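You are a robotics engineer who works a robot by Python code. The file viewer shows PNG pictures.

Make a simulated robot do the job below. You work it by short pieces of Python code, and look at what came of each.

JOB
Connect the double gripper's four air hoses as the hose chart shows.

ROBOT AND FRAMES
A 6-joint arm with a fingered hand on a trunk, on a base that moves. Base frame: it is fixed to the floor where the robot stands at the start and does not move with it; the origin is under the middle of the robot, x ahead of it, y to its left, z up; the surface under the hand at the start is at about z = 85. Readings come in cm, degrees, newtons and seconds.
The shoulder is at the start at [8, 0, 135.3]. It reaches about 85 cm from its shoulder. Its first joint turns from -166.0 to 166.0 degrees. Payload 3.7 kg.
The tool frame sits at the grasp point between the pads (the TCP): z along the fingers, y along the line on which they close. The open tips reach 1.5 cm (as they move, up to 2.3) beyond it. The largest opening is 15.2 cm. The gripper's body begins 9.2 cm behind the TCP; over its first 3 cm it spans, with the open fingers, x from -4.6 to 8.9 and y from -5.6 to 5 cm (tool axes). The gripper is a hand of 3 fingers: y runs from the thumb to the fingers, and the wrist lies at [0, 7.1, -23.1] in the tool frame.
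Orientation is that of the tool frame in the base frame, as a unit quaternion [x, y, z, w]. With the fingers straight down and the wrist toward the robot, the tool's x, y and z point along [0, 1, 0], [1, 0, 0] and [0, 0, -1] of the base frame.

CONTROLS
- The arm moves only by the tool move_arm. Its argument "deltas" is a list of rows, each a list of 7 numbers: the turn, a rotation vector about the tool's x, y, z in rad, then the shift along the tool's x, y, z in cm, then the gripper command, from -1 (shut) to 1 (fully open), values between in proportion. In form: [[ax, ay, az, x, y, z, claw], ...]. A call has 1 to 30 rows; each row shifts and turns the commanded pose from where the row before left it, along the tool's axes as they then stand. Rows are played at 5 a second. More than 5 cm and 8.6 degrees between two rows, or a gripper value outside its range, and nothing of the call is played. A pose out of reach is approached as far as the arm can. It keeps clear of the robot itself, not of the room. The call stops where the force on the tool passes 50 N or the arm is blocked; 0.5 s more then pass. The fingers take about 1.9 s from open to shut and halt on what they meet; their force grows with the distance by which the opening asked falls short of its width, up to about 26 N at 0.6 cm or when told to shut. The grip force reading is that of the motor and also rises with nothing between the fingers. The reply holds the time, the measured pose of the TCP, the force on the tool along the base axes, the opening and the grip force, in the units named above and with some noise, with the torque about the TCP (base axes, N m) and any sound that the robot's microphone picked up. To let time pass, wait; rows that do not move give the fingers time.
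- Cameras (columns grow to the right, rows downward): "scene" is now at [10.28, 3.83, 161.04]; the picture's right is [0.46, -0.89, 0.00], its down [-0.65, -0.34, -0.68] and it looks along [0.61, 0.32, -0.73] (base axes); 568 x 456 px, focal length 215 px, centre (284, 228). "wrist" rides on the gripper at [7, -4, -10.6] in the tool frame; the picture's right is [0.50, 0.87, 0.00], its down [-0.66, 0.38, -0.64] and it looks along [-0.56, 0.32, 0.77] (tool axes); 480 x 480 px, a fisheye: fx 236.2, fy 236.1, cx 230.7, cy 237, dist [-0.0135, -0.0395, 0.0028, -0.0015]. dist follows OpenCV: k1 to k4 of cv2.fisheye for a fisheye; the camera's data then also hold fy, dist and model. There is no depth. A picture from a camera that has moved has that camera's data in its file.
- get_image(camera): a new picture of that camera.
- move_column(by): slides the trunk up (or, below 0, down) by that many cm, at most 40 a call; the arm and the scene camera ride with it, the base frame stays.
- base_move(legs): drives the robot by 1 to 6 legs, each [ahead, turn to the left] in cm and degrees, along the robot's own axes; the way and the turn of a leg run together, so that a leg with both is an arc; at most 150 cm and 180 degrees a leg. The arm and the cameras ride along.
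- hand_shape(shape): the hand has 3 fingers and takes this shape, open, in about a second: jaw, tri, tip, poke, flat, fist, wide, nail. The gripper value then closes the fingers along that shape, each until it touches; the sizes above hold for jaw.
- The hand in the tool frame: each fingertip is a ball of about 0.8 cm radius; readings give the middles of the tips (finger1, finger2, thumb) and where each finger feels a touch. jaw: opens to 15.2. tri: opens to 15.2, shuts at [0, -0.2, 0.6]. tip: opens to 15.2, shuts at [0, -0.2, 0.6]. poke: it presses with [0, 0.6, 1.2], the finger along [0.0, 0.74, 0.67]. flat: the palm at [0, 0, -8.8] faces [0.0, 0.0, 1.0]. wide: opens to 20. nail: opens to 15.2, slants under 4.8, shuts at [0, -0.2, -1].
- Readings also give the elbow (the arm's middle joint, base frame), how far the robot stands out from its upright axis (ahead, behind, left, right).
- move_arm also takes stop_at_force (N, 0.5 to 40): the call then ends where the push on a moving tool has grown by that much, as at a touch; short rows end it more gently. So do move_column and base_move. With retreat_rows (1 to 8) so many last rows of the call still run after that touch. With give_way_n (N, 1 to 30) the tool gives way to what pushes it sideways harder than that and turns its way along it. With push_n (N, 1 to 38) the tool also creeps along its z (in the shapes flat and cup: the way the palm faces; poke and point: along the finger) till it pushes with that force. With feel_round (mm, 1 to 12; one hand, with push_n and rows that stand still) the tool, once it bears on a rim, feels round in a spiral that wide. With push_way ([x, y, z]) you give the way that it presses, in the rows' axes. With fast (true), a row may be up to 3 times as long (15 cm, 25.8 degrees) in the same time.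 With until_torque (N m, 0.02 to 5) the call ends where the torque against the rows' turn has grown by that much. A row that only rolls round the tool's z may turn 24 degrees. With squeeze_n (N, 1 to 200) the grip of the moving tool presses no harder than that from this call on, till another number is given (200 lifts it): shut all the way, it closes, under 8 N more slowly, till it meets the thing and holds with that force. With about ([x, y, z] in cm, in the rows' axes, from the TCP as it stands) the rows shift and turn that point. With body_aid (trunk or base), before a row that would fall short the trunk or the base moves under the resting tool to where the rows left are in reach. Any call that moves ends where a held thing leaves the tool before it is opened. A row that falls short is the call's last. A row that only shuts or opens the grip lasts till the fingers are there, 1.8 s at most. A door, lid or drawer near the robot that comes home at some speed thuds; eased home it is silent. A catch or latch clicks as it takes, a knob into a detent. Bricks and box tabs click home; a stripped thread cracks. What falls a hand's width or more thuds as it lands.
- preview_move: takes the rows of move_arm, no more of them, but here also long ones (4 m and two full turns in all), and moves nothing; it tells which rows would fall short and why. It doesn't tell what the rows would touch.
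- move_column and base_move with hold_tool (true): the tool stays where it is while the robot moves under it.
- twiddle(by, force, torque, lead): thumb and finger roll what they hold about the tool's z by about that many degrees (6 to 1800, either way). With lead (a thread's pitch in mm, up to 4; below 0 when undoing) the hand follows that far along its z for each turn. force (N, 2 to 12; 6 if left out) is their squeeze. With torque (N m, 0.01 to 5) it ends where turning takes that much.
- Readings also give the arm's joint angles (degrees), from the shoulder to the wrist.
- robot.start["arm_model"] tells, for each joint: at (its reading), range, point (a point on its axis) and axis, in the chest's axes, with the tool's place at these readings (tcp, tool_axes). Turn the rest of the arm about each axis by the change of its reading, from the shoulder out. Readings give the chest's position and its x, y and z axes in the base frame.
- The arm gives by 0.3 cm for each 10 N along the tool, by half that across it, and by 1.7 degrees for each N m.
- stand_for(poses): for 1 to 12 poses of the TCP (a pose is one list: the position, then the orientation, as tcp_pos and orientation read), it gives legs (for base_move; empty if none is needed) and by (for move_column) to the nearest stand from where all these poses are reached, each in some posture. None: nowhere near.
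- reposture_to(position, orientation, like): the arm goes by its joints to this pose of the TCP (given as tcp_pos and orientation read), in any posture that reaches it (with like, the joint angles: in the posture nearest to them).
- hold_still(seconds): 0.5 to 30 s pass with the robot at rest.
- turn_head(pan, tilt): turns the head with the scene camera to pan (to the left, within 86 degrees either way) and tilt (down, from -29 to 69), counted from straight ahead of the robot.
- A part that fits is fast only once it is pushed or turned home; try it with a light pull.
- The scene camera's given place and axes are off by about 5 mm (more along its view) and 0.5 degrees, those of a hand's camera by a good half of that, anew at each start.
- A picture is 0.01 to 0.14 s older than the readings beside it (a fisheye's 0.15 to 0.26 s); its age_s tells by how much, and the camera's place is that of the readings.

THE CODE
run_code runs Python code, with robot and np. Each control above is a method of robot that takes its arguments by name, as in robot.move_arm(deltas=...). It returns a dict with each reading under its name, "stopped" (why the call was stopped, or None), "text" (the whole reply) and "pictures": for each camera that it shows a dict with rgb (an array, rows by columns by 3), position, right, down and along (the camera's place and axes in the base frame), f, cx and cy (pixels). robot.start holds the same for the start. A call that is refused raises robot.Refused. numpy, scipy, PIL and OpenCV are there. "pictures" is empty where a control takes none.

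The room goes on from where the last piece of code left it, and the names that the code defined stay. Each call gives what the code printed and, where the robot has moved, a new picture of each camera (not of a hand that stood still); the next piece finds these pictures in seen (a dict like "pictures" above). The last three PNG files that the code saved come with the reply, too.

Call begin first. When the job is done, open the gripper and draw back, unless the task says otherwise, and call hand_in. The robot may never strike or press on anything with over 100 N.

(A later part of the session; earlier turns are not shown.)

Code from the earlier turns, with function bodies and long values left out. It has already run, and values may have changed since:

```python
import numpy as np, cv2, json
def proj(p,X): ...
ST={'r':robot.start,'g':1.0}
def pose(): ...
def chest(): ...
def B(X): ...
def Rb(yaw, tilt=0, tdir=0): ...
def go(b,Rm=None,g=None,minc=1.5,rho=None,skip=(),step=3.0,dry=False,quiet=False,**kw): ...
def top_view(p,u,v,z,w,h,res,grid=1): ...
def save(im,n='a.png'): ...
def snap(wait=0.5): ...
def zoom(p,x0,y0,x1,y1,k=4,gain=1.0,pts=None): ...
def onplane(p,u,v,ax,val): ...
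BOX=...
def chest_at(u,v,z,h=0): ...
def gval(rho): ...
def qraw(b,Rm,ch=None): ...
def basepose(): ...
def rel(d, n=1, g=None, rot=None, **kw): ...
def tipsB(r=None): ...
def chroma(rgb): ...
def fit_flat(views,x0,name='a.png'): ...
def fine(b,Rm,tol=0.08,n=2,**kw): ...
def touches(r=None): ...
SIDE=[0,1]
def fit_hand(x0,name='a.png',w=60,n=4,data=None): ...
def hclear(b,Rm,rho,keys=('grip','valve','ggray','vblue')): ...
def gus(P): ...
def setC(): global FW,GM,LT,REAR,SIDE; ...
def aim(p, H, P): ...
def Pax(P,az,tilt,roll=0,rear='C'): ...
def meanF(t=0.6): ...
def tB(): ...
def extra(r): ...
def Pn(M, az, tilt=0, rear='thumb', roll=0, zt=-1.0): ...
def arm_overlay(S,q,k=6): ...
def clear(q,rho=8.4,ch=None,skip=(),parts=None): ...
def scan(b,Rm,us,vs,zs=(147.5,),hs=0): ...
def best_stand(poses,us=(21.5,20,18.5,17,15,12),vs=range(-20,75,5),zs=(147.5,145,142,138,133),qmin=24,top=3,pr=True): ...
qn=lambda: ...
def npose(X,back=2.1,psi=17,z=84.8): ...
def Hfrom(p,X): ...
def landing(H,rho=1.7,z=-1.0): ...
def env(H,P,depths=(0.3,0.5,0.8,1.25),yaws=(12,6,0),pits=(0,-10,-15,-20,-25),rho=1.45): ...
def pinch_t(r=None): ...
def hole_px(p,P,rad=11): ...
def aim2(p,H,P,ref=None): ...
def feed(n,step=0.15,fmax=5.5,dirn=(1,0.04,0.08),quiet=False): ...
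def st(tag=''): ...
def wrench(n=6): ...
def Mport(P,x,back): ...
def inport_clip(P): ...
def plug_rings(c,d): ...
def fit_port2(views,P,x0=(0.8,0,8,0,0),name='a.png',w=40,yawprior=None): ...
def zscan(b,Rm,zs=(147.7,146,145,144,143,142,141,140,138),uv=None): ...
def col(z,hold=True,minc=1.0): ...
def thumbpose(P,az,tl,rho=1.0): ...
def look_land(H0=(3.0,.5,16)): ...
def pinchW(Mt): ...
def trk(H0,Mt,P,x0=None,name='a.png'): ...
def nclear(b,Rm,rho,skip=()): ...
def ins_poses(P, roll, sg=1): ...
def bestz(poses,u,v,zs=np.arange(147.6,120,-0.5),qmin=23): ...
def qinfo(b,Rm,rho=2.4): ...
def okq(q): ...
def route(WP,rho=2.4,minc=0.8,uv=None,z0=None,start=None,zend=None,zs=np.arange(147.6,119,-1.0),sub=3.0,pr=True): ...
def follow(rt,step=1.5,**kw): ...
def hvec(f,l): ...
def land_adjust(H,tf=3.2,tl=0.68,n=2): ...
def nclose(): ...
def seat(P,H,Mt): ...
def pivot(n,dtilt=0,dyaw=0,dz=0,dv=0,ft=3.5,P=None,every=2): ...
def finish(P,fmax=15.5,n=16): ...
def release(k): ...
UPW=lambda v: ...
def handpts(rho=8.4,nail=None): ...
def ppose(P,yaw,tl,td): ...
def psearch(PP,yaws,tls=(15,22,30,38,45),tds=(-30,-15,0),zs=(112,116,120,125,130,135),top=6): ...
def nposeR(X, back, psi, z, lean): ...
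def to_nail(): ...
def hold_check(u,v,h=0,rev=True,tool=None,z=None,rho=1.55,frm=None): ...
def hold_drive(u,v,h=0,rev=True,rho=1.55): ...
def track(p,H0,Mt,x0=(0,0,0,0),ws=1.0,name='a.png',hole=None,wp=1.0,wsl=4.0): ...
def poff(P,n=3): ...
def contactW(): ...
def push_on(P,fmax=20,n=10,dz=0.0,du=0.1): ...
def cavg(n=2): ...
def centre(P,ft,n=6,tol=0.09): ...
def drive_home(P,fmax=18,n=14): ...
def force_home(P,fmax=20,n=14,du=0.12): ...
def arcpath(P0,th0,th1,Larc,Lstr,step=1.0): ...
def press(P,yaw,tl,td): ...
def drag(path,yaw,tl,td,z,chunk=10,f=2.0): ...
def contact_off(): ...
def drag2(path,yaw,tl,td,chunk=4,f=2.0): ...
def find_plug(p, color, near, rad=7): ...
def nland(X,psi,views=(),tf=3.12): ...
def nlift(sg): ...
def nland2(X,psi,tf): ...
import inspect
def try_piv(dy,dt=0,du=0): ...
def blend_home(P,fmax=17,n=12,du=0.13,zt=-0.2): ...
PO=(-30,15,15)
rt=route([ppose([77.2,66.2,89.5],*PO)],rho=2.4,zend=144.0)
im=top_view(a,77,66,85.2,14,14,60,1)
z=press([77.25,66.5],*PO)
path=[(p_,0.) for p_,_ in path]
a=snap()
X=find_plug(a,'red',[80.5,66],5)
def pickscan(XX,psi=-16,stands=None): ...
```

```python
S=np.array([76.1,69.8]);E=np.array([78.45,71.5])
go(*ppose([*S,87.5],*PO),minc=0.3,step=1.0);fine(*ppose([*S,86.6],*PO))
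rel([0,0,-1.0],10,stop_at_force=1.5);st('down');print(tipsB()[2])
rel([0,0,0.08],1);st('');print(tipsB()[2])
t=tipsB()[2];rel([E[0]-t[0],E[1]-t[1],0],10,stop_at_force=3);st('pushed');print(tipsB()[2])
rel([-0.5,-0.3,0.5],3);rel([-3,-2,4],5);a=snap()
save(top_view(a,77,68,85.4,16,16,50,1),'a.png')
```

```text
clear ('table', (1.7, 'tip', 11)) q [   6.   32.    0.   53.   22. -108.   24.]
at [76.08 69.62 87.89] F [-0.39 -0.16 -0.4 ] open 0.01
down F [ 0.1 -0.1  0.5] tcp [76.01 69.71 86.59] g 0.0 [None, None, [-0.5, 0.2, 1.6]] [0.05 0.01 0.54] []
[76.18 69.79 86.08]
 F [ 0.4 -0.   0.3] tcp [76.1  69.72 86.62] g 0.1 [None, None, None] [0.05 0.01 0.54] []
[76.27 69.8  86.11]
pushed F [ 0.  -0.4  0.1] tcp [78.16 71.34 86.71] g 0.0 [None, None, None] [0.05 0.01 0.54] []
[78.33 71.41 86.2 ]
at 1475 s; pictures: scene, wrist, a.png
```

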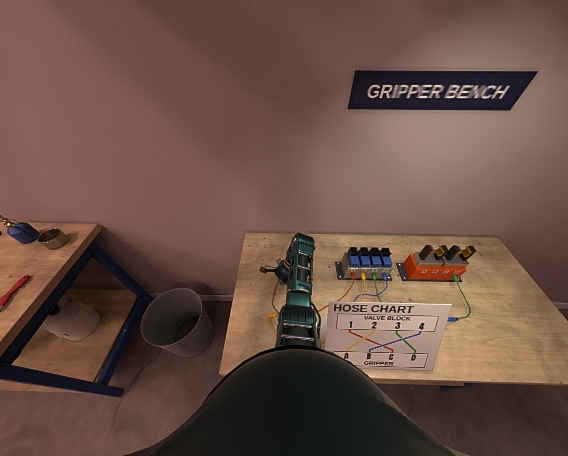

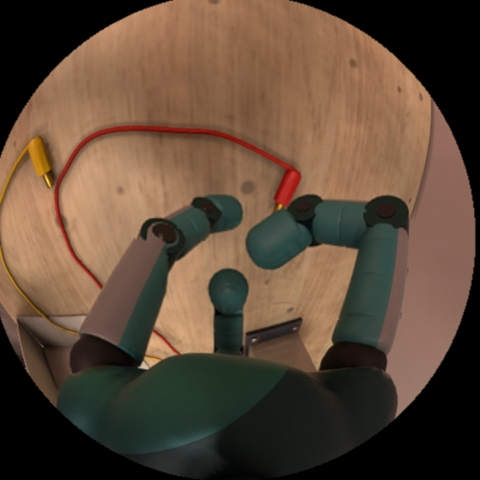

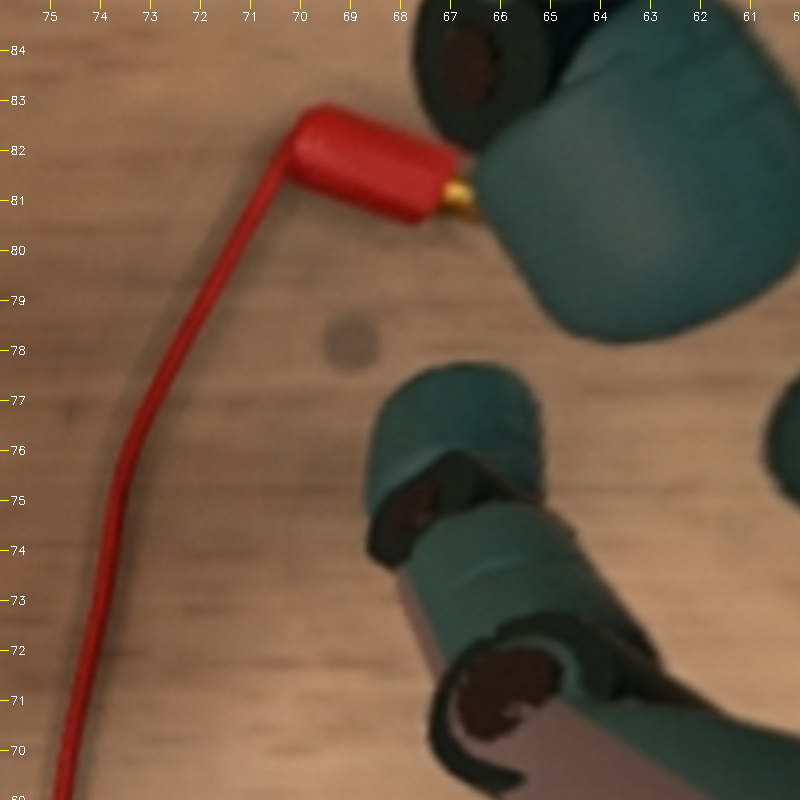

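```python
X=fit_flat([a],[81.0,67.3,-112]);pickscan(X)
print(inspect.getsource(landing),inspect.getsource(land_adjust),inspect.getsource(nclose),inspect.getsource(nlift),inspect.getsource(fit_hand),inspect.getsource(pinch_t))
```

```text
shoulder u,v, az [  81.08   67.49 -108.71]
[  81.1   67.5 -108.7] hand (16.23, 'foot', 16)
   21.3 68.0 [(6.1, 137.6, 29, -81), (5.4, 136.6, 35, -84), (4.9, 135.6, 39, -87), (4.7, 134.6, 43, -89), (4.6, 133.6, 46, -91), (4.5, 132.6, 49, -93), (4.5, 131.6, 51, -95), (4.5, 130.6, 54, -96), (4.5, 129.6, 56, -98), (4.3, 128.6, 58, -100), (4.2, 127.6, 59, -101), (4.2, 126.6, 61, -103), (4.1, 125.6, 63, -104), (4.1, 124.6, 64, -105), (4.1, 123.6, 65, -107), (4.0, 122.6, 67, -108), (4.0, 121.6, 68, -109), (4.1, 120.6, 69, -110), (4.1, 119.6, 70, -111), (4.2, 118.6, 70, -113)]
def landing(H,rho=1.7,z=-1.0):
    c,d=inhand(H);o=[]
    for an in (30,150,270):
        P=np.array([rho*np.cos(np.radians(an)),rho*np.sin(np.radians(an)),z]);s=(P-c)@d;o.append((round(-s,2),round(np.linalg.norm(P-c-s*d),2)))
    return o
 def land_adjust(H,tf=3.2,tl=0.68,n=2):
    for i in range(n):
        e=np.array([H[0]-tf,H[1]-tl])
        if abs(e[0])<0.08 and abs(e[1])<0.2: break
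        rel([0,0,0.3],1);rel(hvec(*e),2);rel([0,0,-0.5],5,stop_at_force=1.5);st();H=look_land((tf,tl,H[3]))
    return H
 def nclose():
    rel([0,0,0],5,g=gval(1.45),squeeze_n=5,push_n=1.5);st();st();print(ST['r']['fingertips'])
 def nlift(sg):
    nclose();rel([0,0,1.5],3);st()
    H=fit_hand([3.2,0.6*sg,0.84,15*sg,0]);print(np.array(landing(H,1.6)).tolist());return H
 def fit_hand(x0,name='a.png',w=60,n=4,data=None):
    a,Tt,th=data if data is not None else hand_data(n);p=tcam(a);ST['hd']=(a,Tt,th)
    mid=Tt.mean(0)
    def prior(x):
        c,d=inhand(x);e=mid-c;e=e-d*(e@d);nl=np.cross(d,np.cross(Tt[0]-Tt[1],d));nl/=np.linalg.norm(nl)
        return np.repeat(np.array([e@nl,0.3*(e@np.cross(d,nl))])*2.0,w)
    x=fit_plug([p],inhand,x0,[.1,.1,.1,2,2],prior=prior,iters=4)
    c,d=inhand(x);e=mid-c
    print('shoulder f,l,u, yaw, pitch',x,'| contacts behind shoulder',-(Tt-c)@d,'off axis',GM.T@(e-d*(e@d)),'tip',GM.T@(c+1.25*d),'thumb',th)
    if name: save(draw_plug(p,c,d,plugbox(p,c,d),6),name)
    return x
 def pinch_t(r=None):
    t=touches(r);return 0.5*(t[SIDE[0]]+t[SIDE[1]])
at 1475 s; pictures: a.png
```

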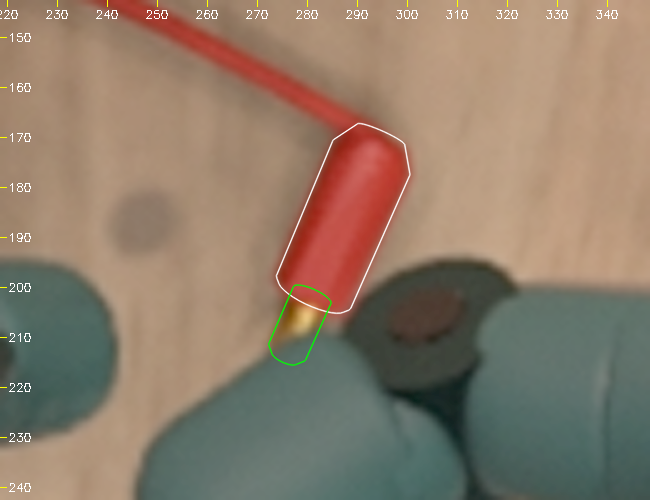

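```python
rel([0,0,2],3)
to_nail();print(ST['r']['shape'],np.round(ST['r']['fingertips'],2),SIDE,REAR)
T,Rm=npose(X,2.3,-16)
rt=route([(T+[-1,0,7],Rb(-60,10,0)),(T+[0,0,4.5],Rm)],rho=2.4,zend=131.6)
if rt: follow(rt)
a1=snap();X=fit_flat([a,a1],X)
```

```text
nail [[ 1.96  1.19 -0.94]
 [-2.06  1.14 -1.03]
 [-0.02 -2.38 -0.99]] [0, 1] thumb
route ok; trunk [(3, 136.6), (4, 132.6), (5, 131.6)] min arm room 4.6 hand room (14.75, 'foot') (9, None)
column 136.6 clear 5.8 None [80.8  70.64 91.77] [5.4, 40.3, 0.0, 62.3, 35.7, -113.4, 64.1]
column 132.87 clear 4.9 None [81.09 70.38 90.97] [6.0, 42.1, 0.0, 65.1, 39.8, -113.3, 78.2]
column 131.43 clear 4.8 None [81.2  70.37 90.18] [6.1, 43.2, 0.0, 64.2, 40.9, -109.0, 89.2]
at [81.97 70.62 89.19] [6.4, 44.1, 0.0, 60.0, 41.0, -102.3, 97.6] chest 131.44 [None, None, None]
shoulder u,v, az [  81.07   67.49 -107.41]
at 1488 s; pictures: scene, wrist, a.png
```

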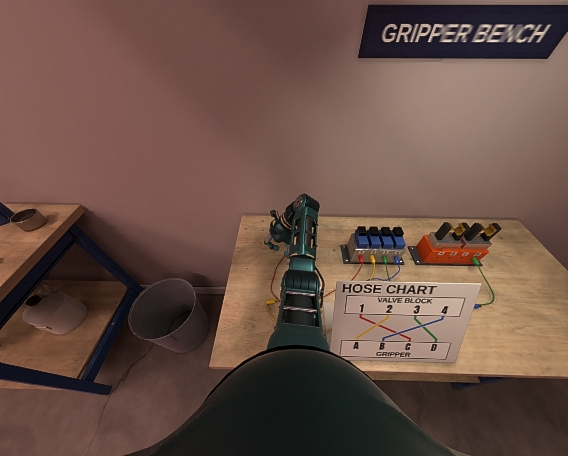

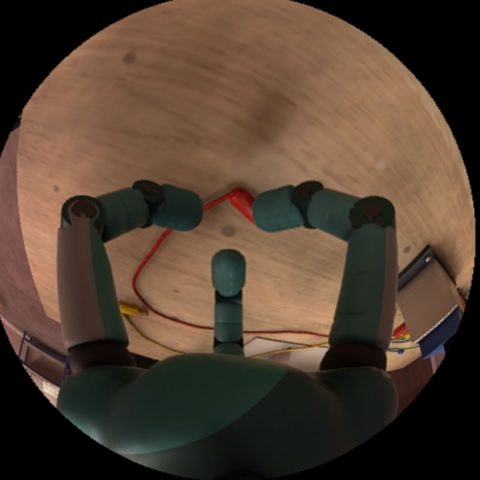

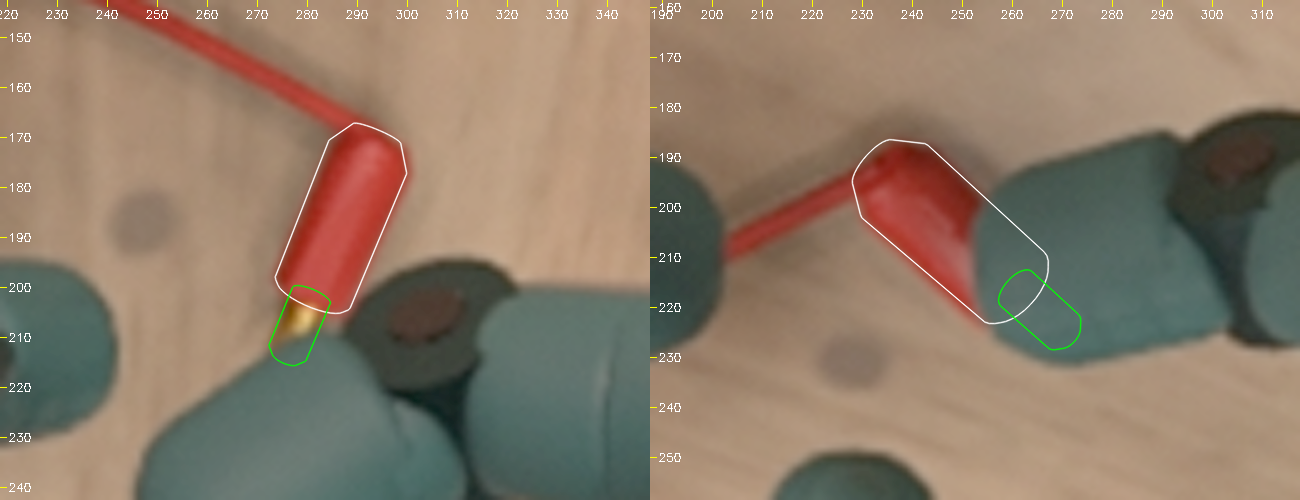

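```python
H=nland2(X,-16,3.0)
```

```text
clear ('table', (1.6, 'tip', 11)) q [  7.  44.   0.  55.  40. -99.  92.]
at [81.59 70.42 86.38] F [ 0.72 -0.09 -0.1 ] open 3.05
 F [ 0.2 -0.   1. ] tcp [81.74 70.59 84.77] g 0.0 [None, None, [0.0, -2.4, -0.3]] [-0.02 -2.38 -0.99] []
[  3.19  -0.63   0.84 -16.69   0.  ] [[2.84, 1.36], [2.0, 1.48], [4.86, 0.81]]
 F [ 0.8 -0.4  1.5] tcp [81.65 70.19 84.88] g 0.1 [[2.0, 1.0, -0.2], None, None] [-0.02 -2.38 -0.99] []
[  2.87  -0.6    0.84 -17.12   0.  ] [[2.54, 1.39], [1.67, 1.44], [4.54, 0.79]]
 F [ 0.4 -0.1  1. ] tcp [81.81 70.4  84.85] g 0.1 [[1.9, 1.1, -0.2], None, None] [-0.02 -2.38 -0.99] []
[  3.02  -0.65   0.84 -16.96   0.  ] [[2.69, 1.4], [1.83, 1.43], [4.7, 0.78]]
at 1501 s; pictures: scene, wrist, a.png
```

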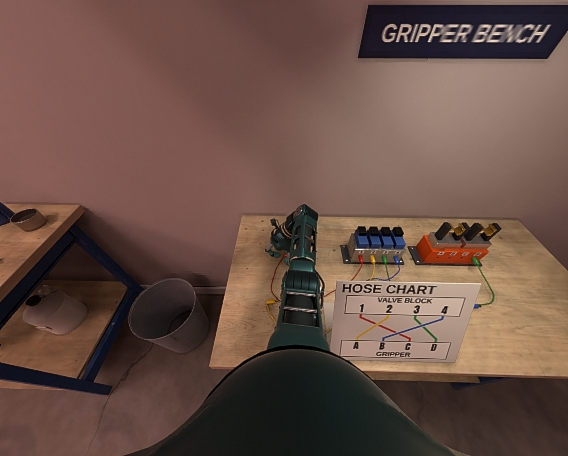

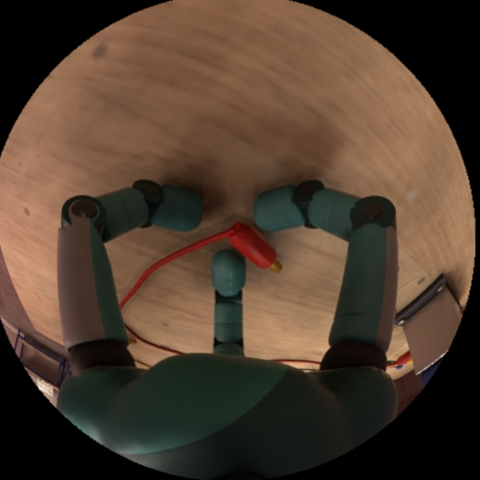

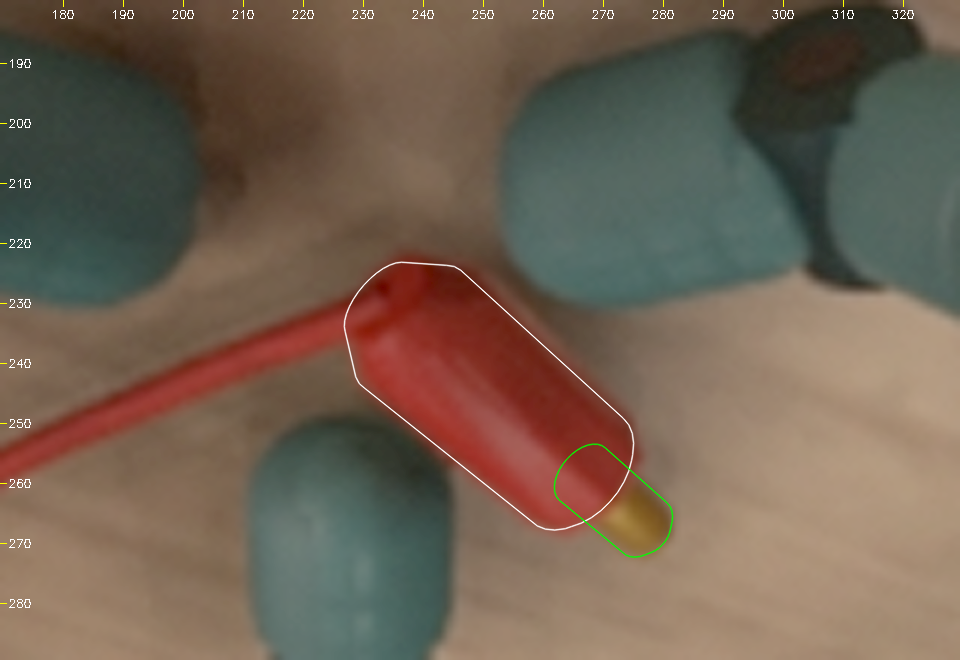

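```python
rel([0,0,0],5,g=gval(1.92),squeeze_n=4,push_n=1.5);st('stage1');H=look_land((3.05,-.65,-17))
if H[0]<3.22:
    rel([0,0,0],5,g=gval(1.48),squeeze_n=4,push_n=1.5);st('stage2');st();H=look_land((3.15,-.65,-17))
    rel([0,0,1.5],3);st('lift')
    H=fit_hand([3.2,-0.7,.84,-18,0]);Mt=pinch_t();print(Mt)
```

```text
stage1 F [ 0.1 -0.1  3.5] tcp [81.8  70.4  84.83] g 0.1 [[1.7, 1.0, -0.2], [-1.7, 1.0, -0.2], [0.0, -1.9, -0.2]] [ 0.   -1.85 -1.04] []
[  2.99  -0.59   0.84 -12.88   0.  ] [[2.55, 1.54], [1.89, 1.35], [4.71, 0.5]]
stage2 F [ 0.3 -0.4 -0.1] tcp [81.79 70.55 84.9 ] g 3.7 [[0.7, 0.8, -1.1], [-0.8, 1.0, -1.0], None] [ 0.04 -1.6  -1.08] []
 F [-0.2  0.1  0.1] tcp [81.79 70.55 84.9 ] g 4.1 [[0.7, 0.7, -1.1], [-0.8, 1.0, -1.1], None] [ 0.04 -1.6  -1.08] []
[ 3.03 -0.45  0.84 -7.95  0.  ] [[2.43, 1.61], [2.02, 1.32], [4.75, 0.26]]
lift F [ 0.1  0.2 -0.2] tcp [81.67 70.45 86.28] g 3.7 [[0.7, 0.7, -1.1], [-0.8, 1.0, -1.2], None] [ 0.04 -1.6  -1.08] []
shoulder f,l,u, yaw, pitch [ 2.93 -0.37  0.89 -9.32 -3.6 ] | contacts behind shoulder [2.4  1.94] off axis [ 0.   -0.01  0.08] tip [ 4.16 -0.58  0.81] thumb None
[-0.04  0.78 -1.12]
at 1511 s; pictures: scene, wrist, a.png
```

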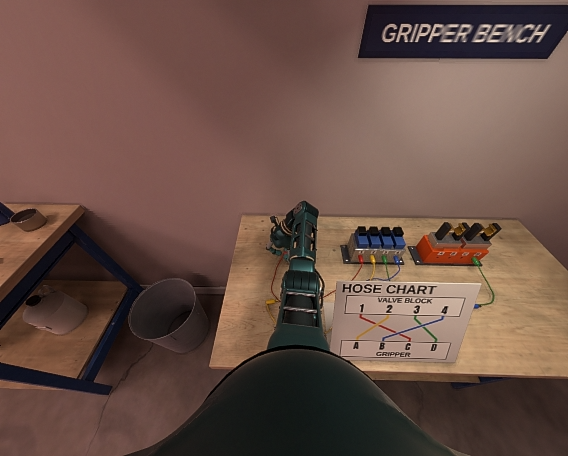

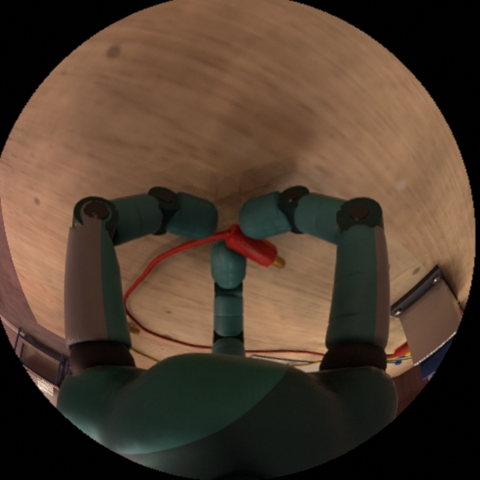

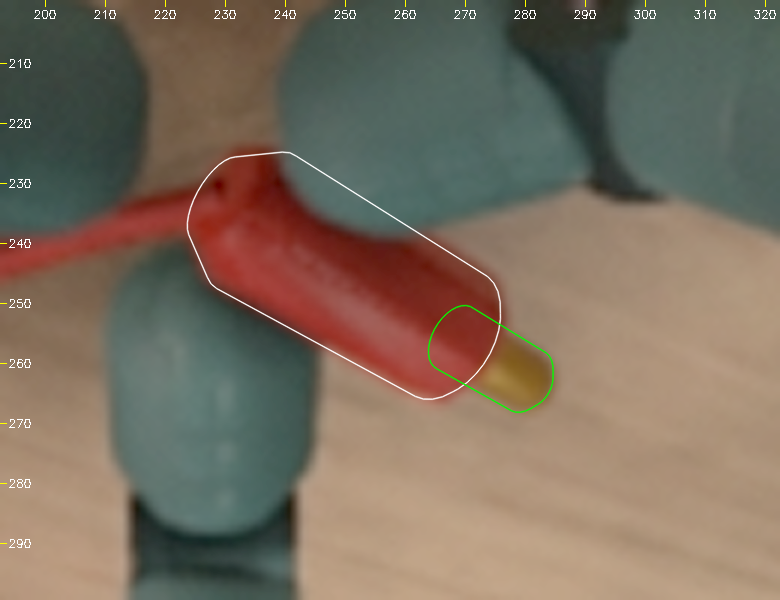

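```python
rel([0,0,-1.6],10,stop_at_force=1.2);st('down')
rel([0,0,0],5,g=gval(2.05),squeeze_n=200);st('open');H=look_land((3.0,-.4,-9))
H=land_adjust(H,3.2,-0.45,n=3)
```

```text
down F [0.2 0.1 0.3] tcp [81.73 70.5  84.68] g 4.2 [[0.7, 0.6, -1.1], [-0.8, 1.0, -1.0], None] [ 0.04 -1.6  -1.08] []
open F [-0.2  0.4  1.7] tcp [81.73 70.46 84.82] g 0.1 [[1.8, 1.0, -0.2], [-1.8, 1.0, -0.3], None] [-0.01 -1.97 -1.05] []
[ 3.05 -0.4   0.84 -9.06  0.  ] [[2.47, 1.51], [2.01, 1.41], [4.76, 0.39]]
 F [-0.   0.   0.7] tcp [81.84 70.65 84.88] g 0.1 [None, None, None] [-0.01 -1.97 -1.05] []
[ 3.19 -0.51  0.84 -9.17  0.  ] [[2.63, 1.6], [2.16, 1.33], [4.91, 0.32]]
at 1520 s; pictures: scene, wrist, a.png
```

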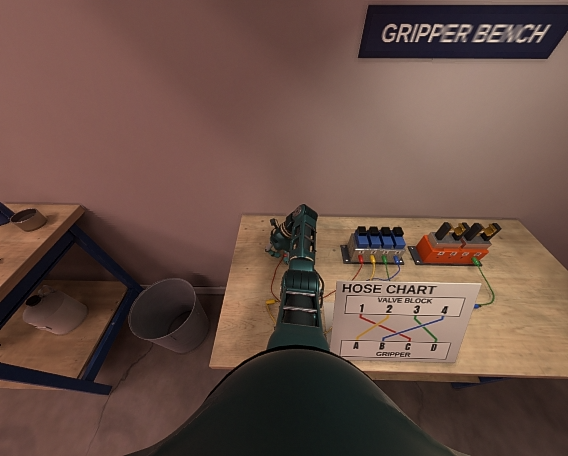

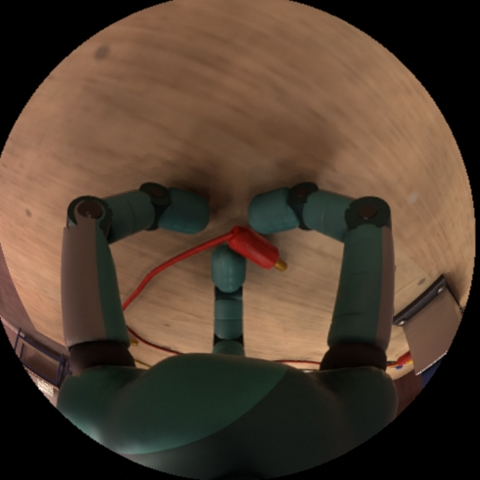

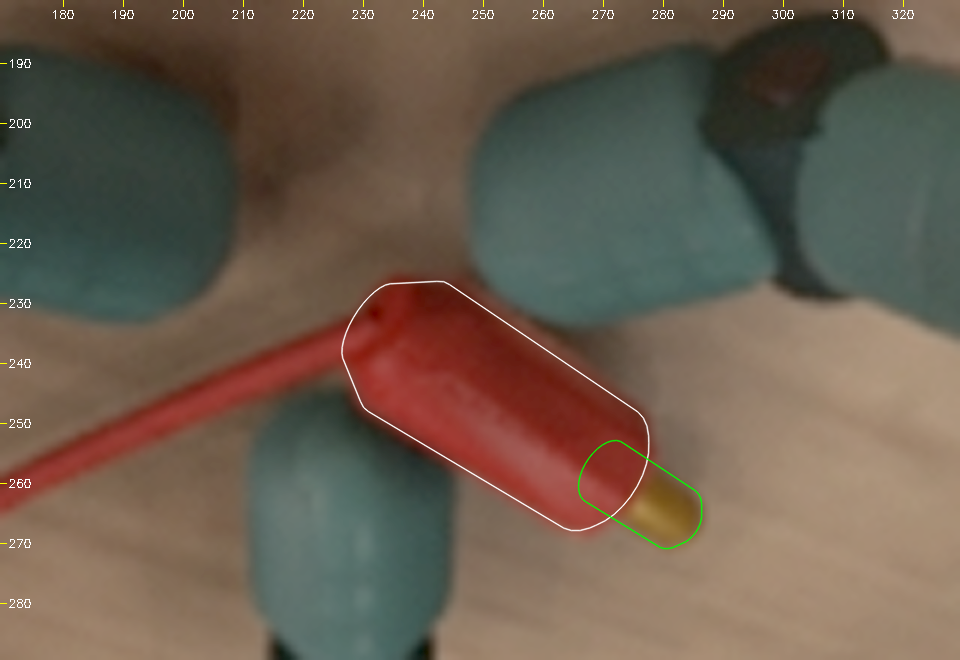

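```python
rel([0,0,0.25],1);rel(hvec(-0.06,-0.1),2);rel([0,0,-0.5],5,stop_at_force=1.5);st();H=look_land((3.2,-.45,-9))
rel([0,0,0],5,g=gval(1.48),squeeze_n=4,push_n=1.5);st('stage2');st();H=look_land((3.2,-.45,-9))
rel([0,0,1.5],3);st('lift')
H=fit_hand([3.2,-0.4,.84,-9,0]);Mt=pinch_t();print(Mt)
```

```text
F [-0.3  0.1  0.9] tcp [81.63 70.8  84.86] g 0.0 [[1.8, 1.0, -0.2], None, None] [-0.01 -1.97 -1.05] []
[ 3.25 -0.4   0.84 -8.48  0.  ] [[2.65, 1.5], [2.22, 1.43], [4.96, 0.37]]
stage2 F [ 0.4 -0.2  2.5] tcp [81.64 70.71 84.65] g 3.3 [[0.8, 0.6, -0.9], [-0.8, 0.7, -0.8], None] [ 0.02 -1.37 -1.09] []
 F [ 0.4 -0.7  2.4] tcp [81.64 70.71 84.65] g 3.8 [[0.9, 0.7, -0.9], [-0.9, 0.8, -0.8], None] [ 0.02 -1.37 -1.09] []
[ 3.26 -0.38  0.84 -5.47  0.  ] [[2.58, 1.63], [2.3, 1.32], [4.98, 0.18]]
lift F [ 0.  -0.3 -0.2] tcp [81.67 70.71 84.97] g 4.0 [[0.7, 0.7, -1.1], [-0.7, 0.9, -1.1], None] [ 0.02 -1.37 -1.09] []
shoulder f,l,u, yaw, pitch [ 3.11 -0.23  0.95 -6.26 -3.13] | contacts behind shoulder [2.54 2.14] off axis [-0.   -0.02  0.02] tip [ 4.36 -0.36  0.88] thumb None
[-0.01  0.74 -1.08]
at 1530 s; pictures: scene, wrist, a.png
```

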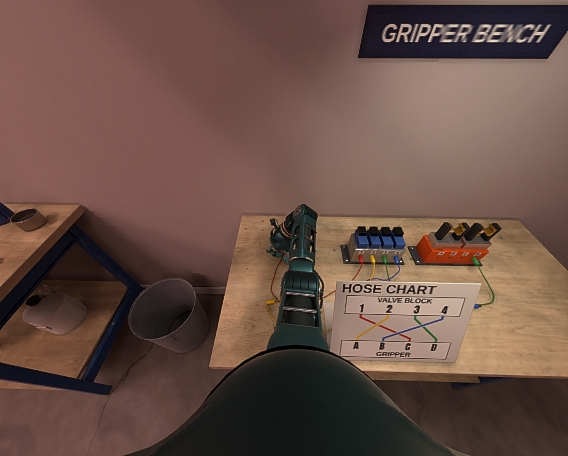

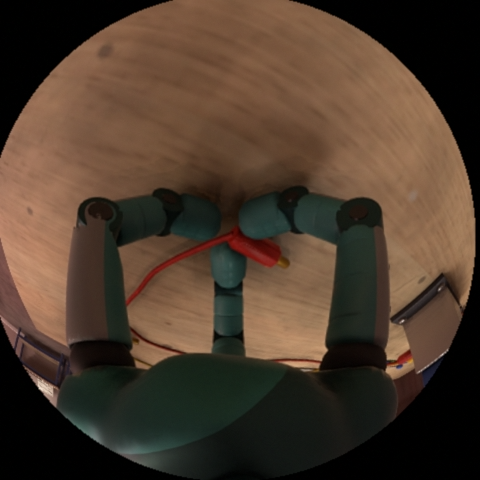

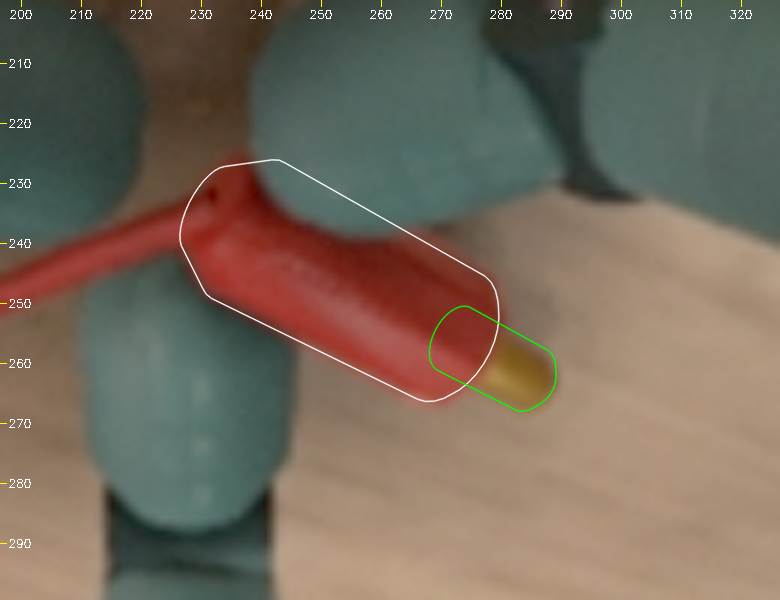

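```python
print(ST['r']['joint angles'],chest()[0]);rel([0,0,2.5],5);st('lift');print(ST['r']['joint angles'],chest()[0])
H=fit_hand([3.15,-0.3,.9,-6,-2]);Mt=pinch_t();print(Mt)
```

```text
[6.2, 43.8, 0.0, 51.3, 40.1, -96.4, 90.5] [ -6.77  71.02 131.44]
lift F [-0.3 -0.1 -0.1] tcp [81.8  70.78 87.46] g 3.8 [[0.7, 0.7, -1.0], [-0.8, 0.9, -1.1], None] [ 0.02 -1.37 -1.09] []
[6.2, 43.9, 0.0, 56.5, 40.6, -100.5, 94.1] [ -6.77  71.01 131.44]
shoulder f,l,u, yaw, pitch [ 3.14 -0.28  0.89 -6.94 -3.74] | contacts behind shoulder [2.54 2.19] off axis [0.   0.   0.07] tip [ 4.38 -0.43  0.81] thumb None
[-0.01  0.8  -1.14]
at 1534 s; pictures: scene, wrist, a.png
```

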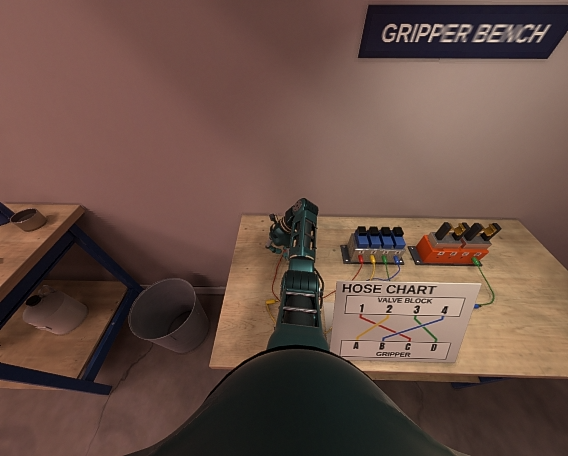

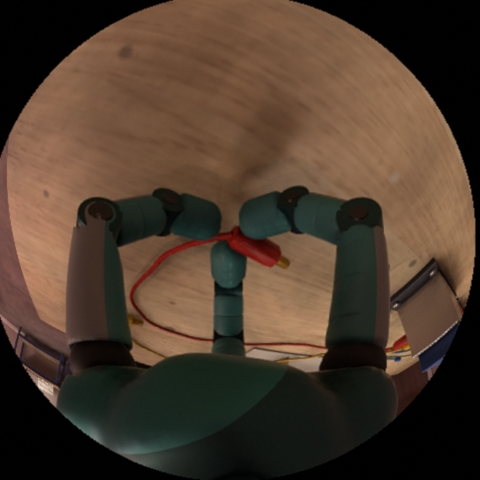

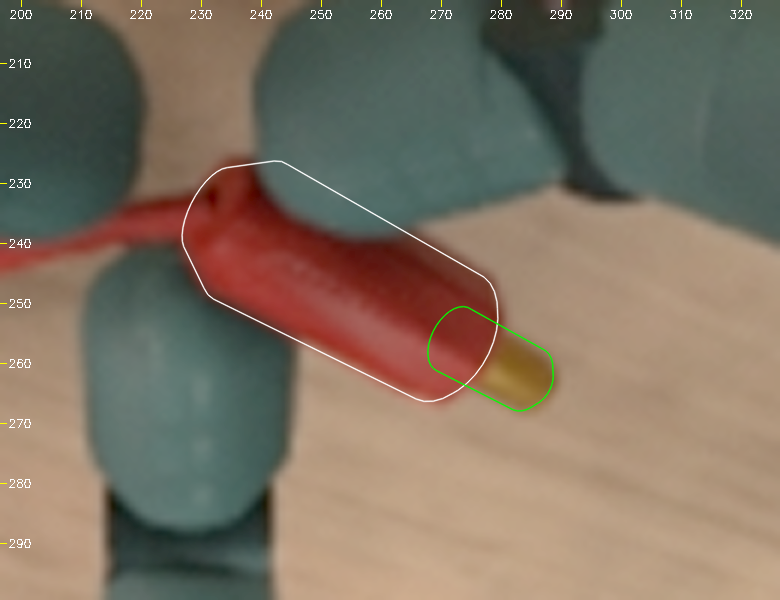

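```python
rt=route([([81.5,70.5,90],pose()[1].as_matrix()),([80,69,93],Rb(-50,18,0)),([78,66,97],Rb(-15,35,0)),([77,60,98],Rb(0,38,0))],rho=1.55,zend=147.6)
if rt: follow(rt)
st();print(hold_check(20.4,38))
```

```text
route ok; trunk [(0, 139.6), (1, 142.6), (2, 145.6), (3, 147.6)] min arm room 4.8 hand room (12.04, 'vblue') (9, None)
column 139.52 clear 4.8 None [81.8  70.78 87.46] [6.2, 47.5, 0.0, 31.4, 40.1, -84.0, 80.2]
column 142.6 clear 6.6 None [81.58 70.58 90.06] [6.5, 47.2, 0.0, 30.8, 40.1, -83.5, 79.4]
column 145.74 clear 7.6 None [80.86 70.01 90.72] [6.5, 46.2, 0.0, 27.5, 38.1, -82.8, 66.1]
column 147.42 clear 8.9 None [80.9  69.72 91.55] [6.5, 44.1, 0.0, 30.1, 35.3, -85.3, 56.4]
at [76.97 59.93 98.22] [13.1, 18.1, 0.0, 89.6, -0.6, -109.5, -12.1] chest 147.42 [array([ 0.73,  0.73, -1.04]), array([-0.7 ,  0.72, -1.02]), None]
 F [-0.1  0.1 -0.3] tcp [76.96 59.98 98.19] g 0.0 [[0.8, 0.7, -1.0], [-0.7, 0.8, -1.0], None] [ 0.04 -1.46 -0.96] []
[(89, -109, 4.9), (86, -108, 4.9), (79, -105, 4.9), (70, -101, 4.9), (58, -96, 4.9), (58, -96, 4.9), (65, -99, 4.9), (67, -100, 4.9), (64, -99, 4.9), (57, -96, 4.9), (57, -96, 4.9), (67, -101, 4.9), (73, -103, 4.9), (75, -104, 4.9), (72, -103, 4.9)]
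(True, [[0, 86.95654355481344], [-30.098045622935185, 0], [0, -88.21284013684817]])
at 1546 s; pictures: scene, wrist
```

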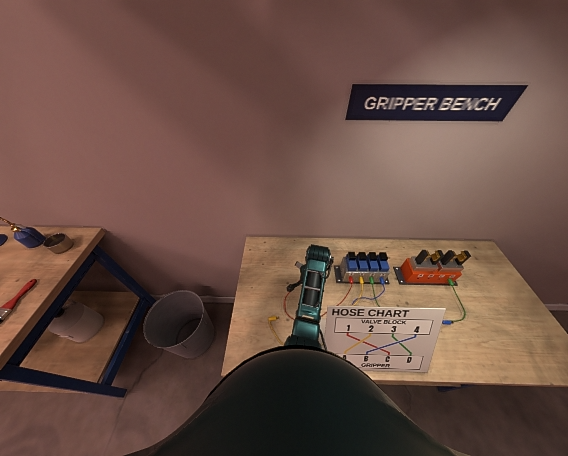

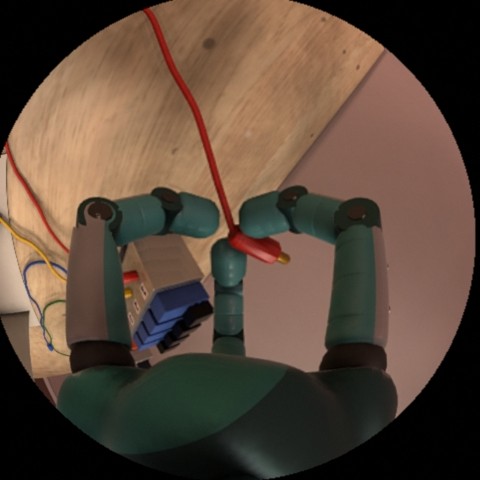

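```python
hold_drive(20.4,38)
rt=route([([79,54,108],Rb(0,58,0)),([80,44,118],Rb(0,72,0)),([79,30,112],Rb(0,65,0))],rho=1.55)
if rt: follow(rt)
st();s=robot.get_image(camera='scene')['pictures']['scene']
save(zoom(s,200,230,420,350,4,1.3),'b.png')
```

```text
[(89, -109, 4.9), (86, -108, 4.9), (79, -105, 4.9), (70, -101, 4.9), (58, -96, 4.9), (58, -96, 4.9), (65, -99, 4.9), (67, -100, 4.9), (64, -99, 4.9), (57, -96, 4.9), (57, -96, 4.9), (67, -101, 4.9), (73, -103, 4.9), (75, -104, 4.9), (72, -103, 4.9)]
None [19.6 38.1 -1.7] tool moved [ 0.18 -0.19 -0.05] [-30.1, 29.9, 0.0, 69.9, 0.4, -101.8, 28.5] 147.4 [] [array([ 0.7 ,  0.73, -0.98]), array([-0.65,  0.72, -1.04]), None]
route ok; trunk [] min arm room 4.1 hand room (10.56, 'vblack') (9, None)
at [ 78.79  30.02 112.03] [11.6, 13.5, 0.0, 113.9, 5.7, -103.1, -10.6] chest 147.4 [array([ 0.67,  0.77, -0.98]), array([-0.72,  0.83, -1.07]), None]
 F [-0.1 -0.1  0.2] tcp [ 78.79  29.97 112.07] g 0.1 [[0.6, 0.7, -1.0], [-0.8, 0.8, -1.0], None] [ 0.04 -1.46 -0.96] []
at 1590 s; pictures: scene, wrist, b.png
```

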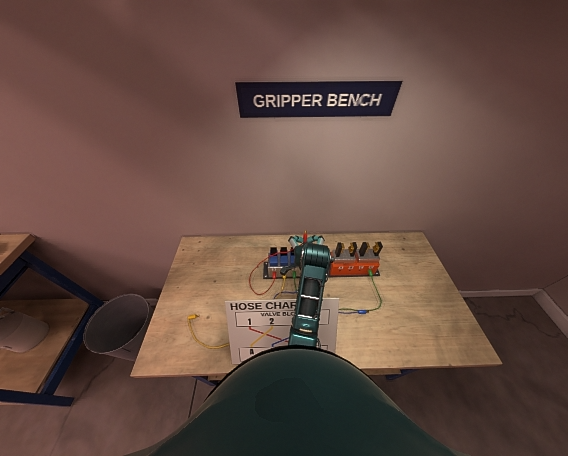

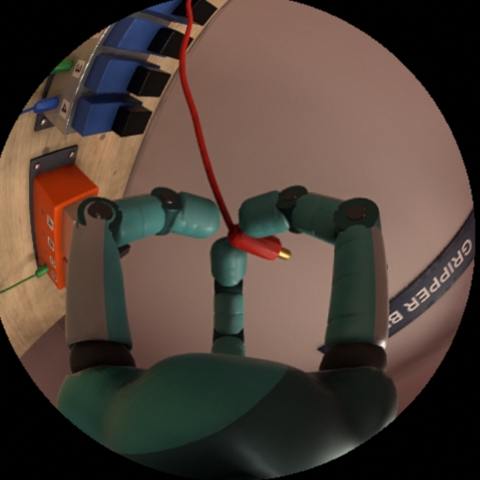

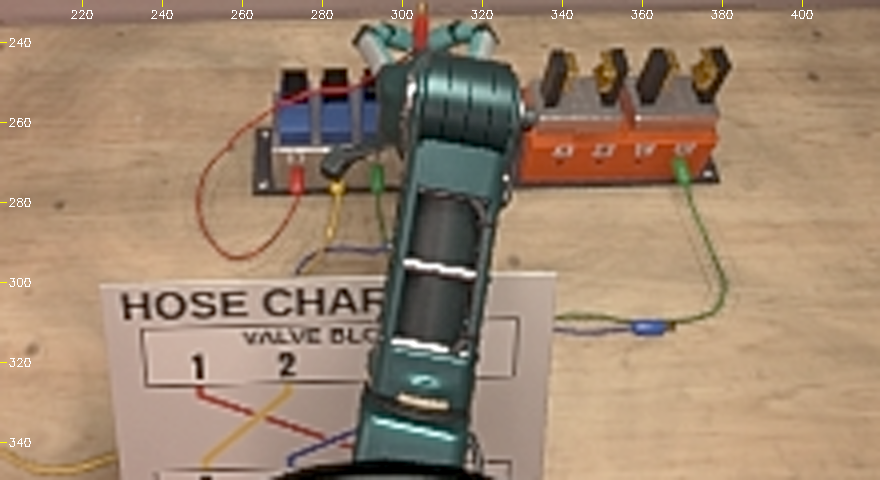

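```python
rt=route([([77,22,106],Rb(0,55,0)),([75,17,101],Rb(0,45,0))],rho=1.55)
if rt: follow(rt)
st();s=robot.get_image(camera='scene')['pictures']['scene']
save(zoom(s,200,230,420,350,4,1.3),'b.png')
print(hold_check(21,12))
```

```text
route ok; trunk [] min arm room 1.7 hand room (5.38, 'gjaw') (9, None)
at [ 75.16  16.95 101.07] [28.4, 21.9, 0.0, 87.2, 2.6, -104.5, -29.2] chest 147.4 [array([ 0.65,  0.67, -0.97]), array([-0.69,  0.87, -1.01]), None]
 F [-0.  -0.3  0.4] tcp [ 75.17  16.98 101.11] g 0.0 [[0.7, 0.7, -1.0], [-0.7, 0.8, -1.0], None] [ 0.04 -1.46 -0.96] []
[(87, -104, 1.8), (81, -102, 1.8), (71, -98, 1.8), (58, -92, 1.8), (42, -36, 1.8), (42, -36, 1.8), (61, -93, 1.8), (72, -98, 1.8), (79, -101, 1.8), (83, -102, 1.8), (83, -102, 1.8), (91, -105, 1.8), (98, -108, 1.8), (103, -109, 1.8), (103, -109, 1.8)]
(False, [[0, 94.66559272593088], [-26.11930280981549, 0], [0, -92.98586946847291]])
at 1594 s; pictures: scene, wrist, b.png
```

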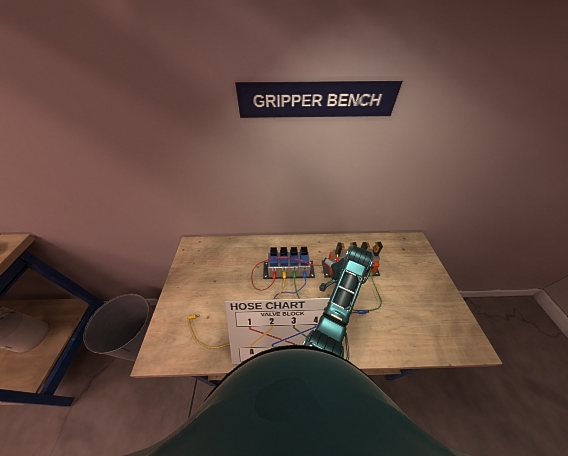

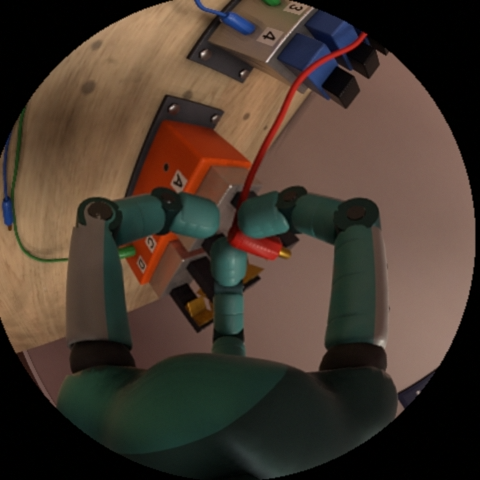

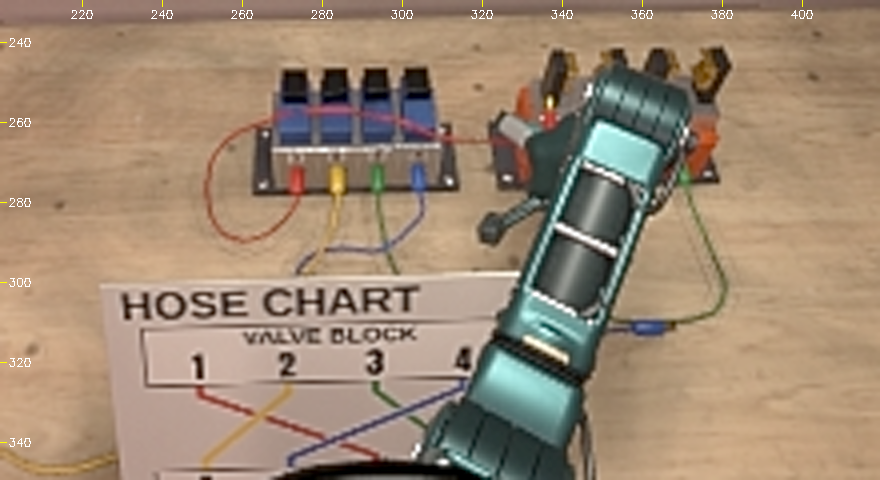

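```python
a=snap();print(BOX)
def redpts(p,box=None,th=0.6):
    C=chroma(p['rgb']);m=C[...,0]>th
    yy,xx=np.nonzero(m)
    return np.stack([xx,yy],1)
sp=[(262,261),(270,259),(280,257.5),(290,257.5),(300,260),(310,263),(320,264.5),(252,270),(251,280),(260,289.5),(270,285)]
wp=np.array([(245,200),(255,168),(268,140),(282,110),(292,88),(305,74),(325,60),(345,50),(362,38),(365,32)],float)
from scipy.interpolate import interp1d
wpd=interp1d(np.arange(len(wp)),wp,axis=0)(np.linspace(0,len(wp)-1,200))
for px in sp:
    best=[]
    for z in np.arange(85,112,0.1):
        Q=onplane(s,px,z) if False else None
        d=np.array(s['along'])+np.array(s['right'])*(px[0]-s['cx'])/s['f']+np.array(s['down'])*(px[1]-s['cy'])/s['f']
        Qb=np.array(s['position'])+d*(z-s['position'][2])/d[2]
        w=np.array(proj(a,Qb[None])).reshape(-1)[:2];best.append((np.linalg.norm(wpd-w,axis=1).min(),tuple(np.round(B(Qb),1))))
    print(px,min(best))
```

```text
{'table': ([43.5, -39.5, 80], [106, 90, 85]), 'valve': ([79.25, 25.9, 85], [87.3, 44.2, 94]), 'vblue': ([80, 26.3, 94], [86.7, 43.8, 97]), 'vblack': ([82.7, 26.5, 97], [86.3, 43.5, 99.7]), 'vplate': ([78.7, 23.6, 85], [88, 46.6, 86]), 'grip': ([79.35, -4.2, 85], [87.3, 16, 94]), 'ggray': ([80.7, -3.7, 94], [86, 15.4, 97]), 'gjaw': ([82, -3, 97], [84.9, 15, 103.5]), 'gplate': ([78.7, -6.5, 85], [88, 18.5, 86]), 'wall': ([106.5, -100, 0], [120, 200, 250]), 'foot': ([46, 19.9, 85], [63.1, 56, 85.4])}
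(262, 261) (np.float64(25.96373106726767), (np.float64(80.2), np.float64(45.4), np.float64(98.2)))
(270, 259) (np.float64(24.26646254284141), (np.float64(82.4), np.float64(42.2), np.float64(96.3)))
(280, 257.5) (np.float64(11.497491300218046), (np.float64(82.9), np.float64(38.0), np.float64(96.5)))
(290, 257.5) (np.float64(0.24400547501402184), (np.float64(82.0), np.float64(33.8), np.float64(97.6)))
(300, 260) (np.float64(0.4552753767275324), (np.float64(81.0), np.float64(29.6), np.float64(97.1)))
(310, 263) (np.float64(0.3790901971735014), (np.float64(79.4), np.float64(25.6), np.float64(97.1)))
(320, 264.5) (np.float64(0.3246411114289343), (np.float64(77.4), np.float64(22.0), np.float64(98.9)))
(252, 270) (np.float64(0.4023942669467107), (np.float64(75.3), np.float64(49.0), np.float64(99.5)))
(251, 280) (np.float64(0.2005862992908808), (np.float64(71.7), np.float64(49.3), np.float64(98.1)))
(260, 289.5) (np.float64(0.3648510550095416), (np.float64(67.5), np.float64(45.6), np.float64(98.6)))
(270, 285) (np.float64(0.6644937918544551), (np.float64(68.5), np.float64(41.9), np.float64(99.8)))
at 1595 s; pictures: scene, wrist
```

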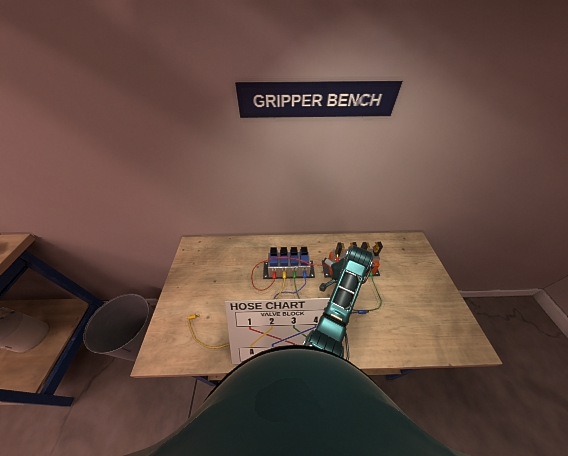

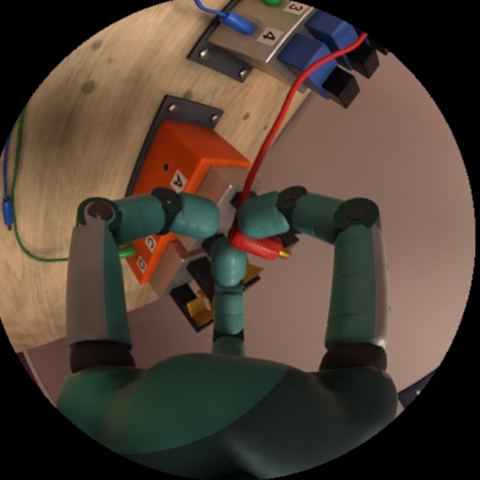

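```python
rt=route([([77.5,17,105],Rb(0,52,0))],rho=1.55)
if rt: follow(rt)
hold_drive(21,13)
st()
for b_,t_ in [([70,5,112],65),([66,3,112],70),([68,5,118],75),([72,8,120],75),([66,0,105],60),([64,0,100],50),([68,2,98],42)]:
    u,v,h=basepose();ch=chest_at(u,v,147.4,h);q=qraw(np.array(b_,float),Rb(0,t_,0),ch)
    print(b_,t_,None if q is None else (np.round(q),okq(q),clear(q,1.55,ch,parts=('fore','upper','wrist','flange','palm','cam'))[0]),round(np.linalg.norm(np.array(b_)-[76,41.75,90]),1))
```

```text
route ok; trunk [] min arm room 1.8 hand room (4.72, 'gjaw') (9, None)
at [ 77.44  16.91 104.95] [28.4, 22.7, 0.0, 91.4, 5.7, -103.8, -28.3] chest 147.4 [array([ 0.72,  0.73, -1.02]), array([-0.73,  0.73, -1.03]), None]
[(91, -103, 3.6), (85, -101, 3.6), (75, -97, 3.6), (63, -92, 3.6), (49, -29, 3.6), (49, -29, 3.6), (65, -18, 3.6), (75, -96, 3.7), (82, -99, 3.7), (86, -100, 3.7), (86, -100, 3.7), (95, -104, 3.6), (102, -106, 3.6), (106, -108, 3.6), (107, -108, 3.6)]
None [20.4 13.3 -1.5] tool moved [ 0.02 -0.51 -0.08] [-7.3, 12.8, 0.0, 106.6, -1.5, -107.8, 5.2] 147.52 [] [array([ 0.7 ,  0.8 , -1.03]), array([-0.68,  0.83, -0.97]), None]
 F [-0.1  0.3 -0. ] tcp [ 77.45  16.41 104.87] g 0.0 [[0.7, 0.8, -1.0], [-0.7, 0.8, -1.0], None] [ 0.04 -1.46 -0.96] []
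[70, 5, 112] 65 (array([  17.,   -0.,    0.,  132.,    8., -108.,  -15.]), np.True_, (6.4, 'chart', 'cam')) 43.2
[66, 3, 112] 70 (array([  27.,   -9.,    0.,  137.,   14., -101.,  -23.]), np.True_, (8.9, 'chart', 'cam')) 45.7
[68, 5, 118] 75 (array([  21.,   -4.,    0.,  144.,   13., -106.,  -15.]), np.True_, (9.2, 'chart', 'cam')) 46.9
[72, 8, 120] 75 (array([  11.,    4.,    0.,  141.,    8., -110.,   -8.]), np.True_, (8.7, 'chart', 'cam')) 45.3
[66, 0, 105] 60 (array([  30.,   -5.,    0.,  124.,   11., -101.,  -28.]), np.True_, (10.7, 'chart', 'cam')) 45.5
[64, 0, 100] 50 (array([  29.,   -5.,    0.,  118.,    5., -105.,  -29.]), np.True_, (10.6, 'chart', 'cam')) 44.6
[68, 2, 98] 42 (array([  19.,    4.,    0.,  107.,    1., -110.,  -20.]), np.True_, (8.1, 'chart', 'cam')) 41.3
at 1635 s; pictures: scene, wrist
```

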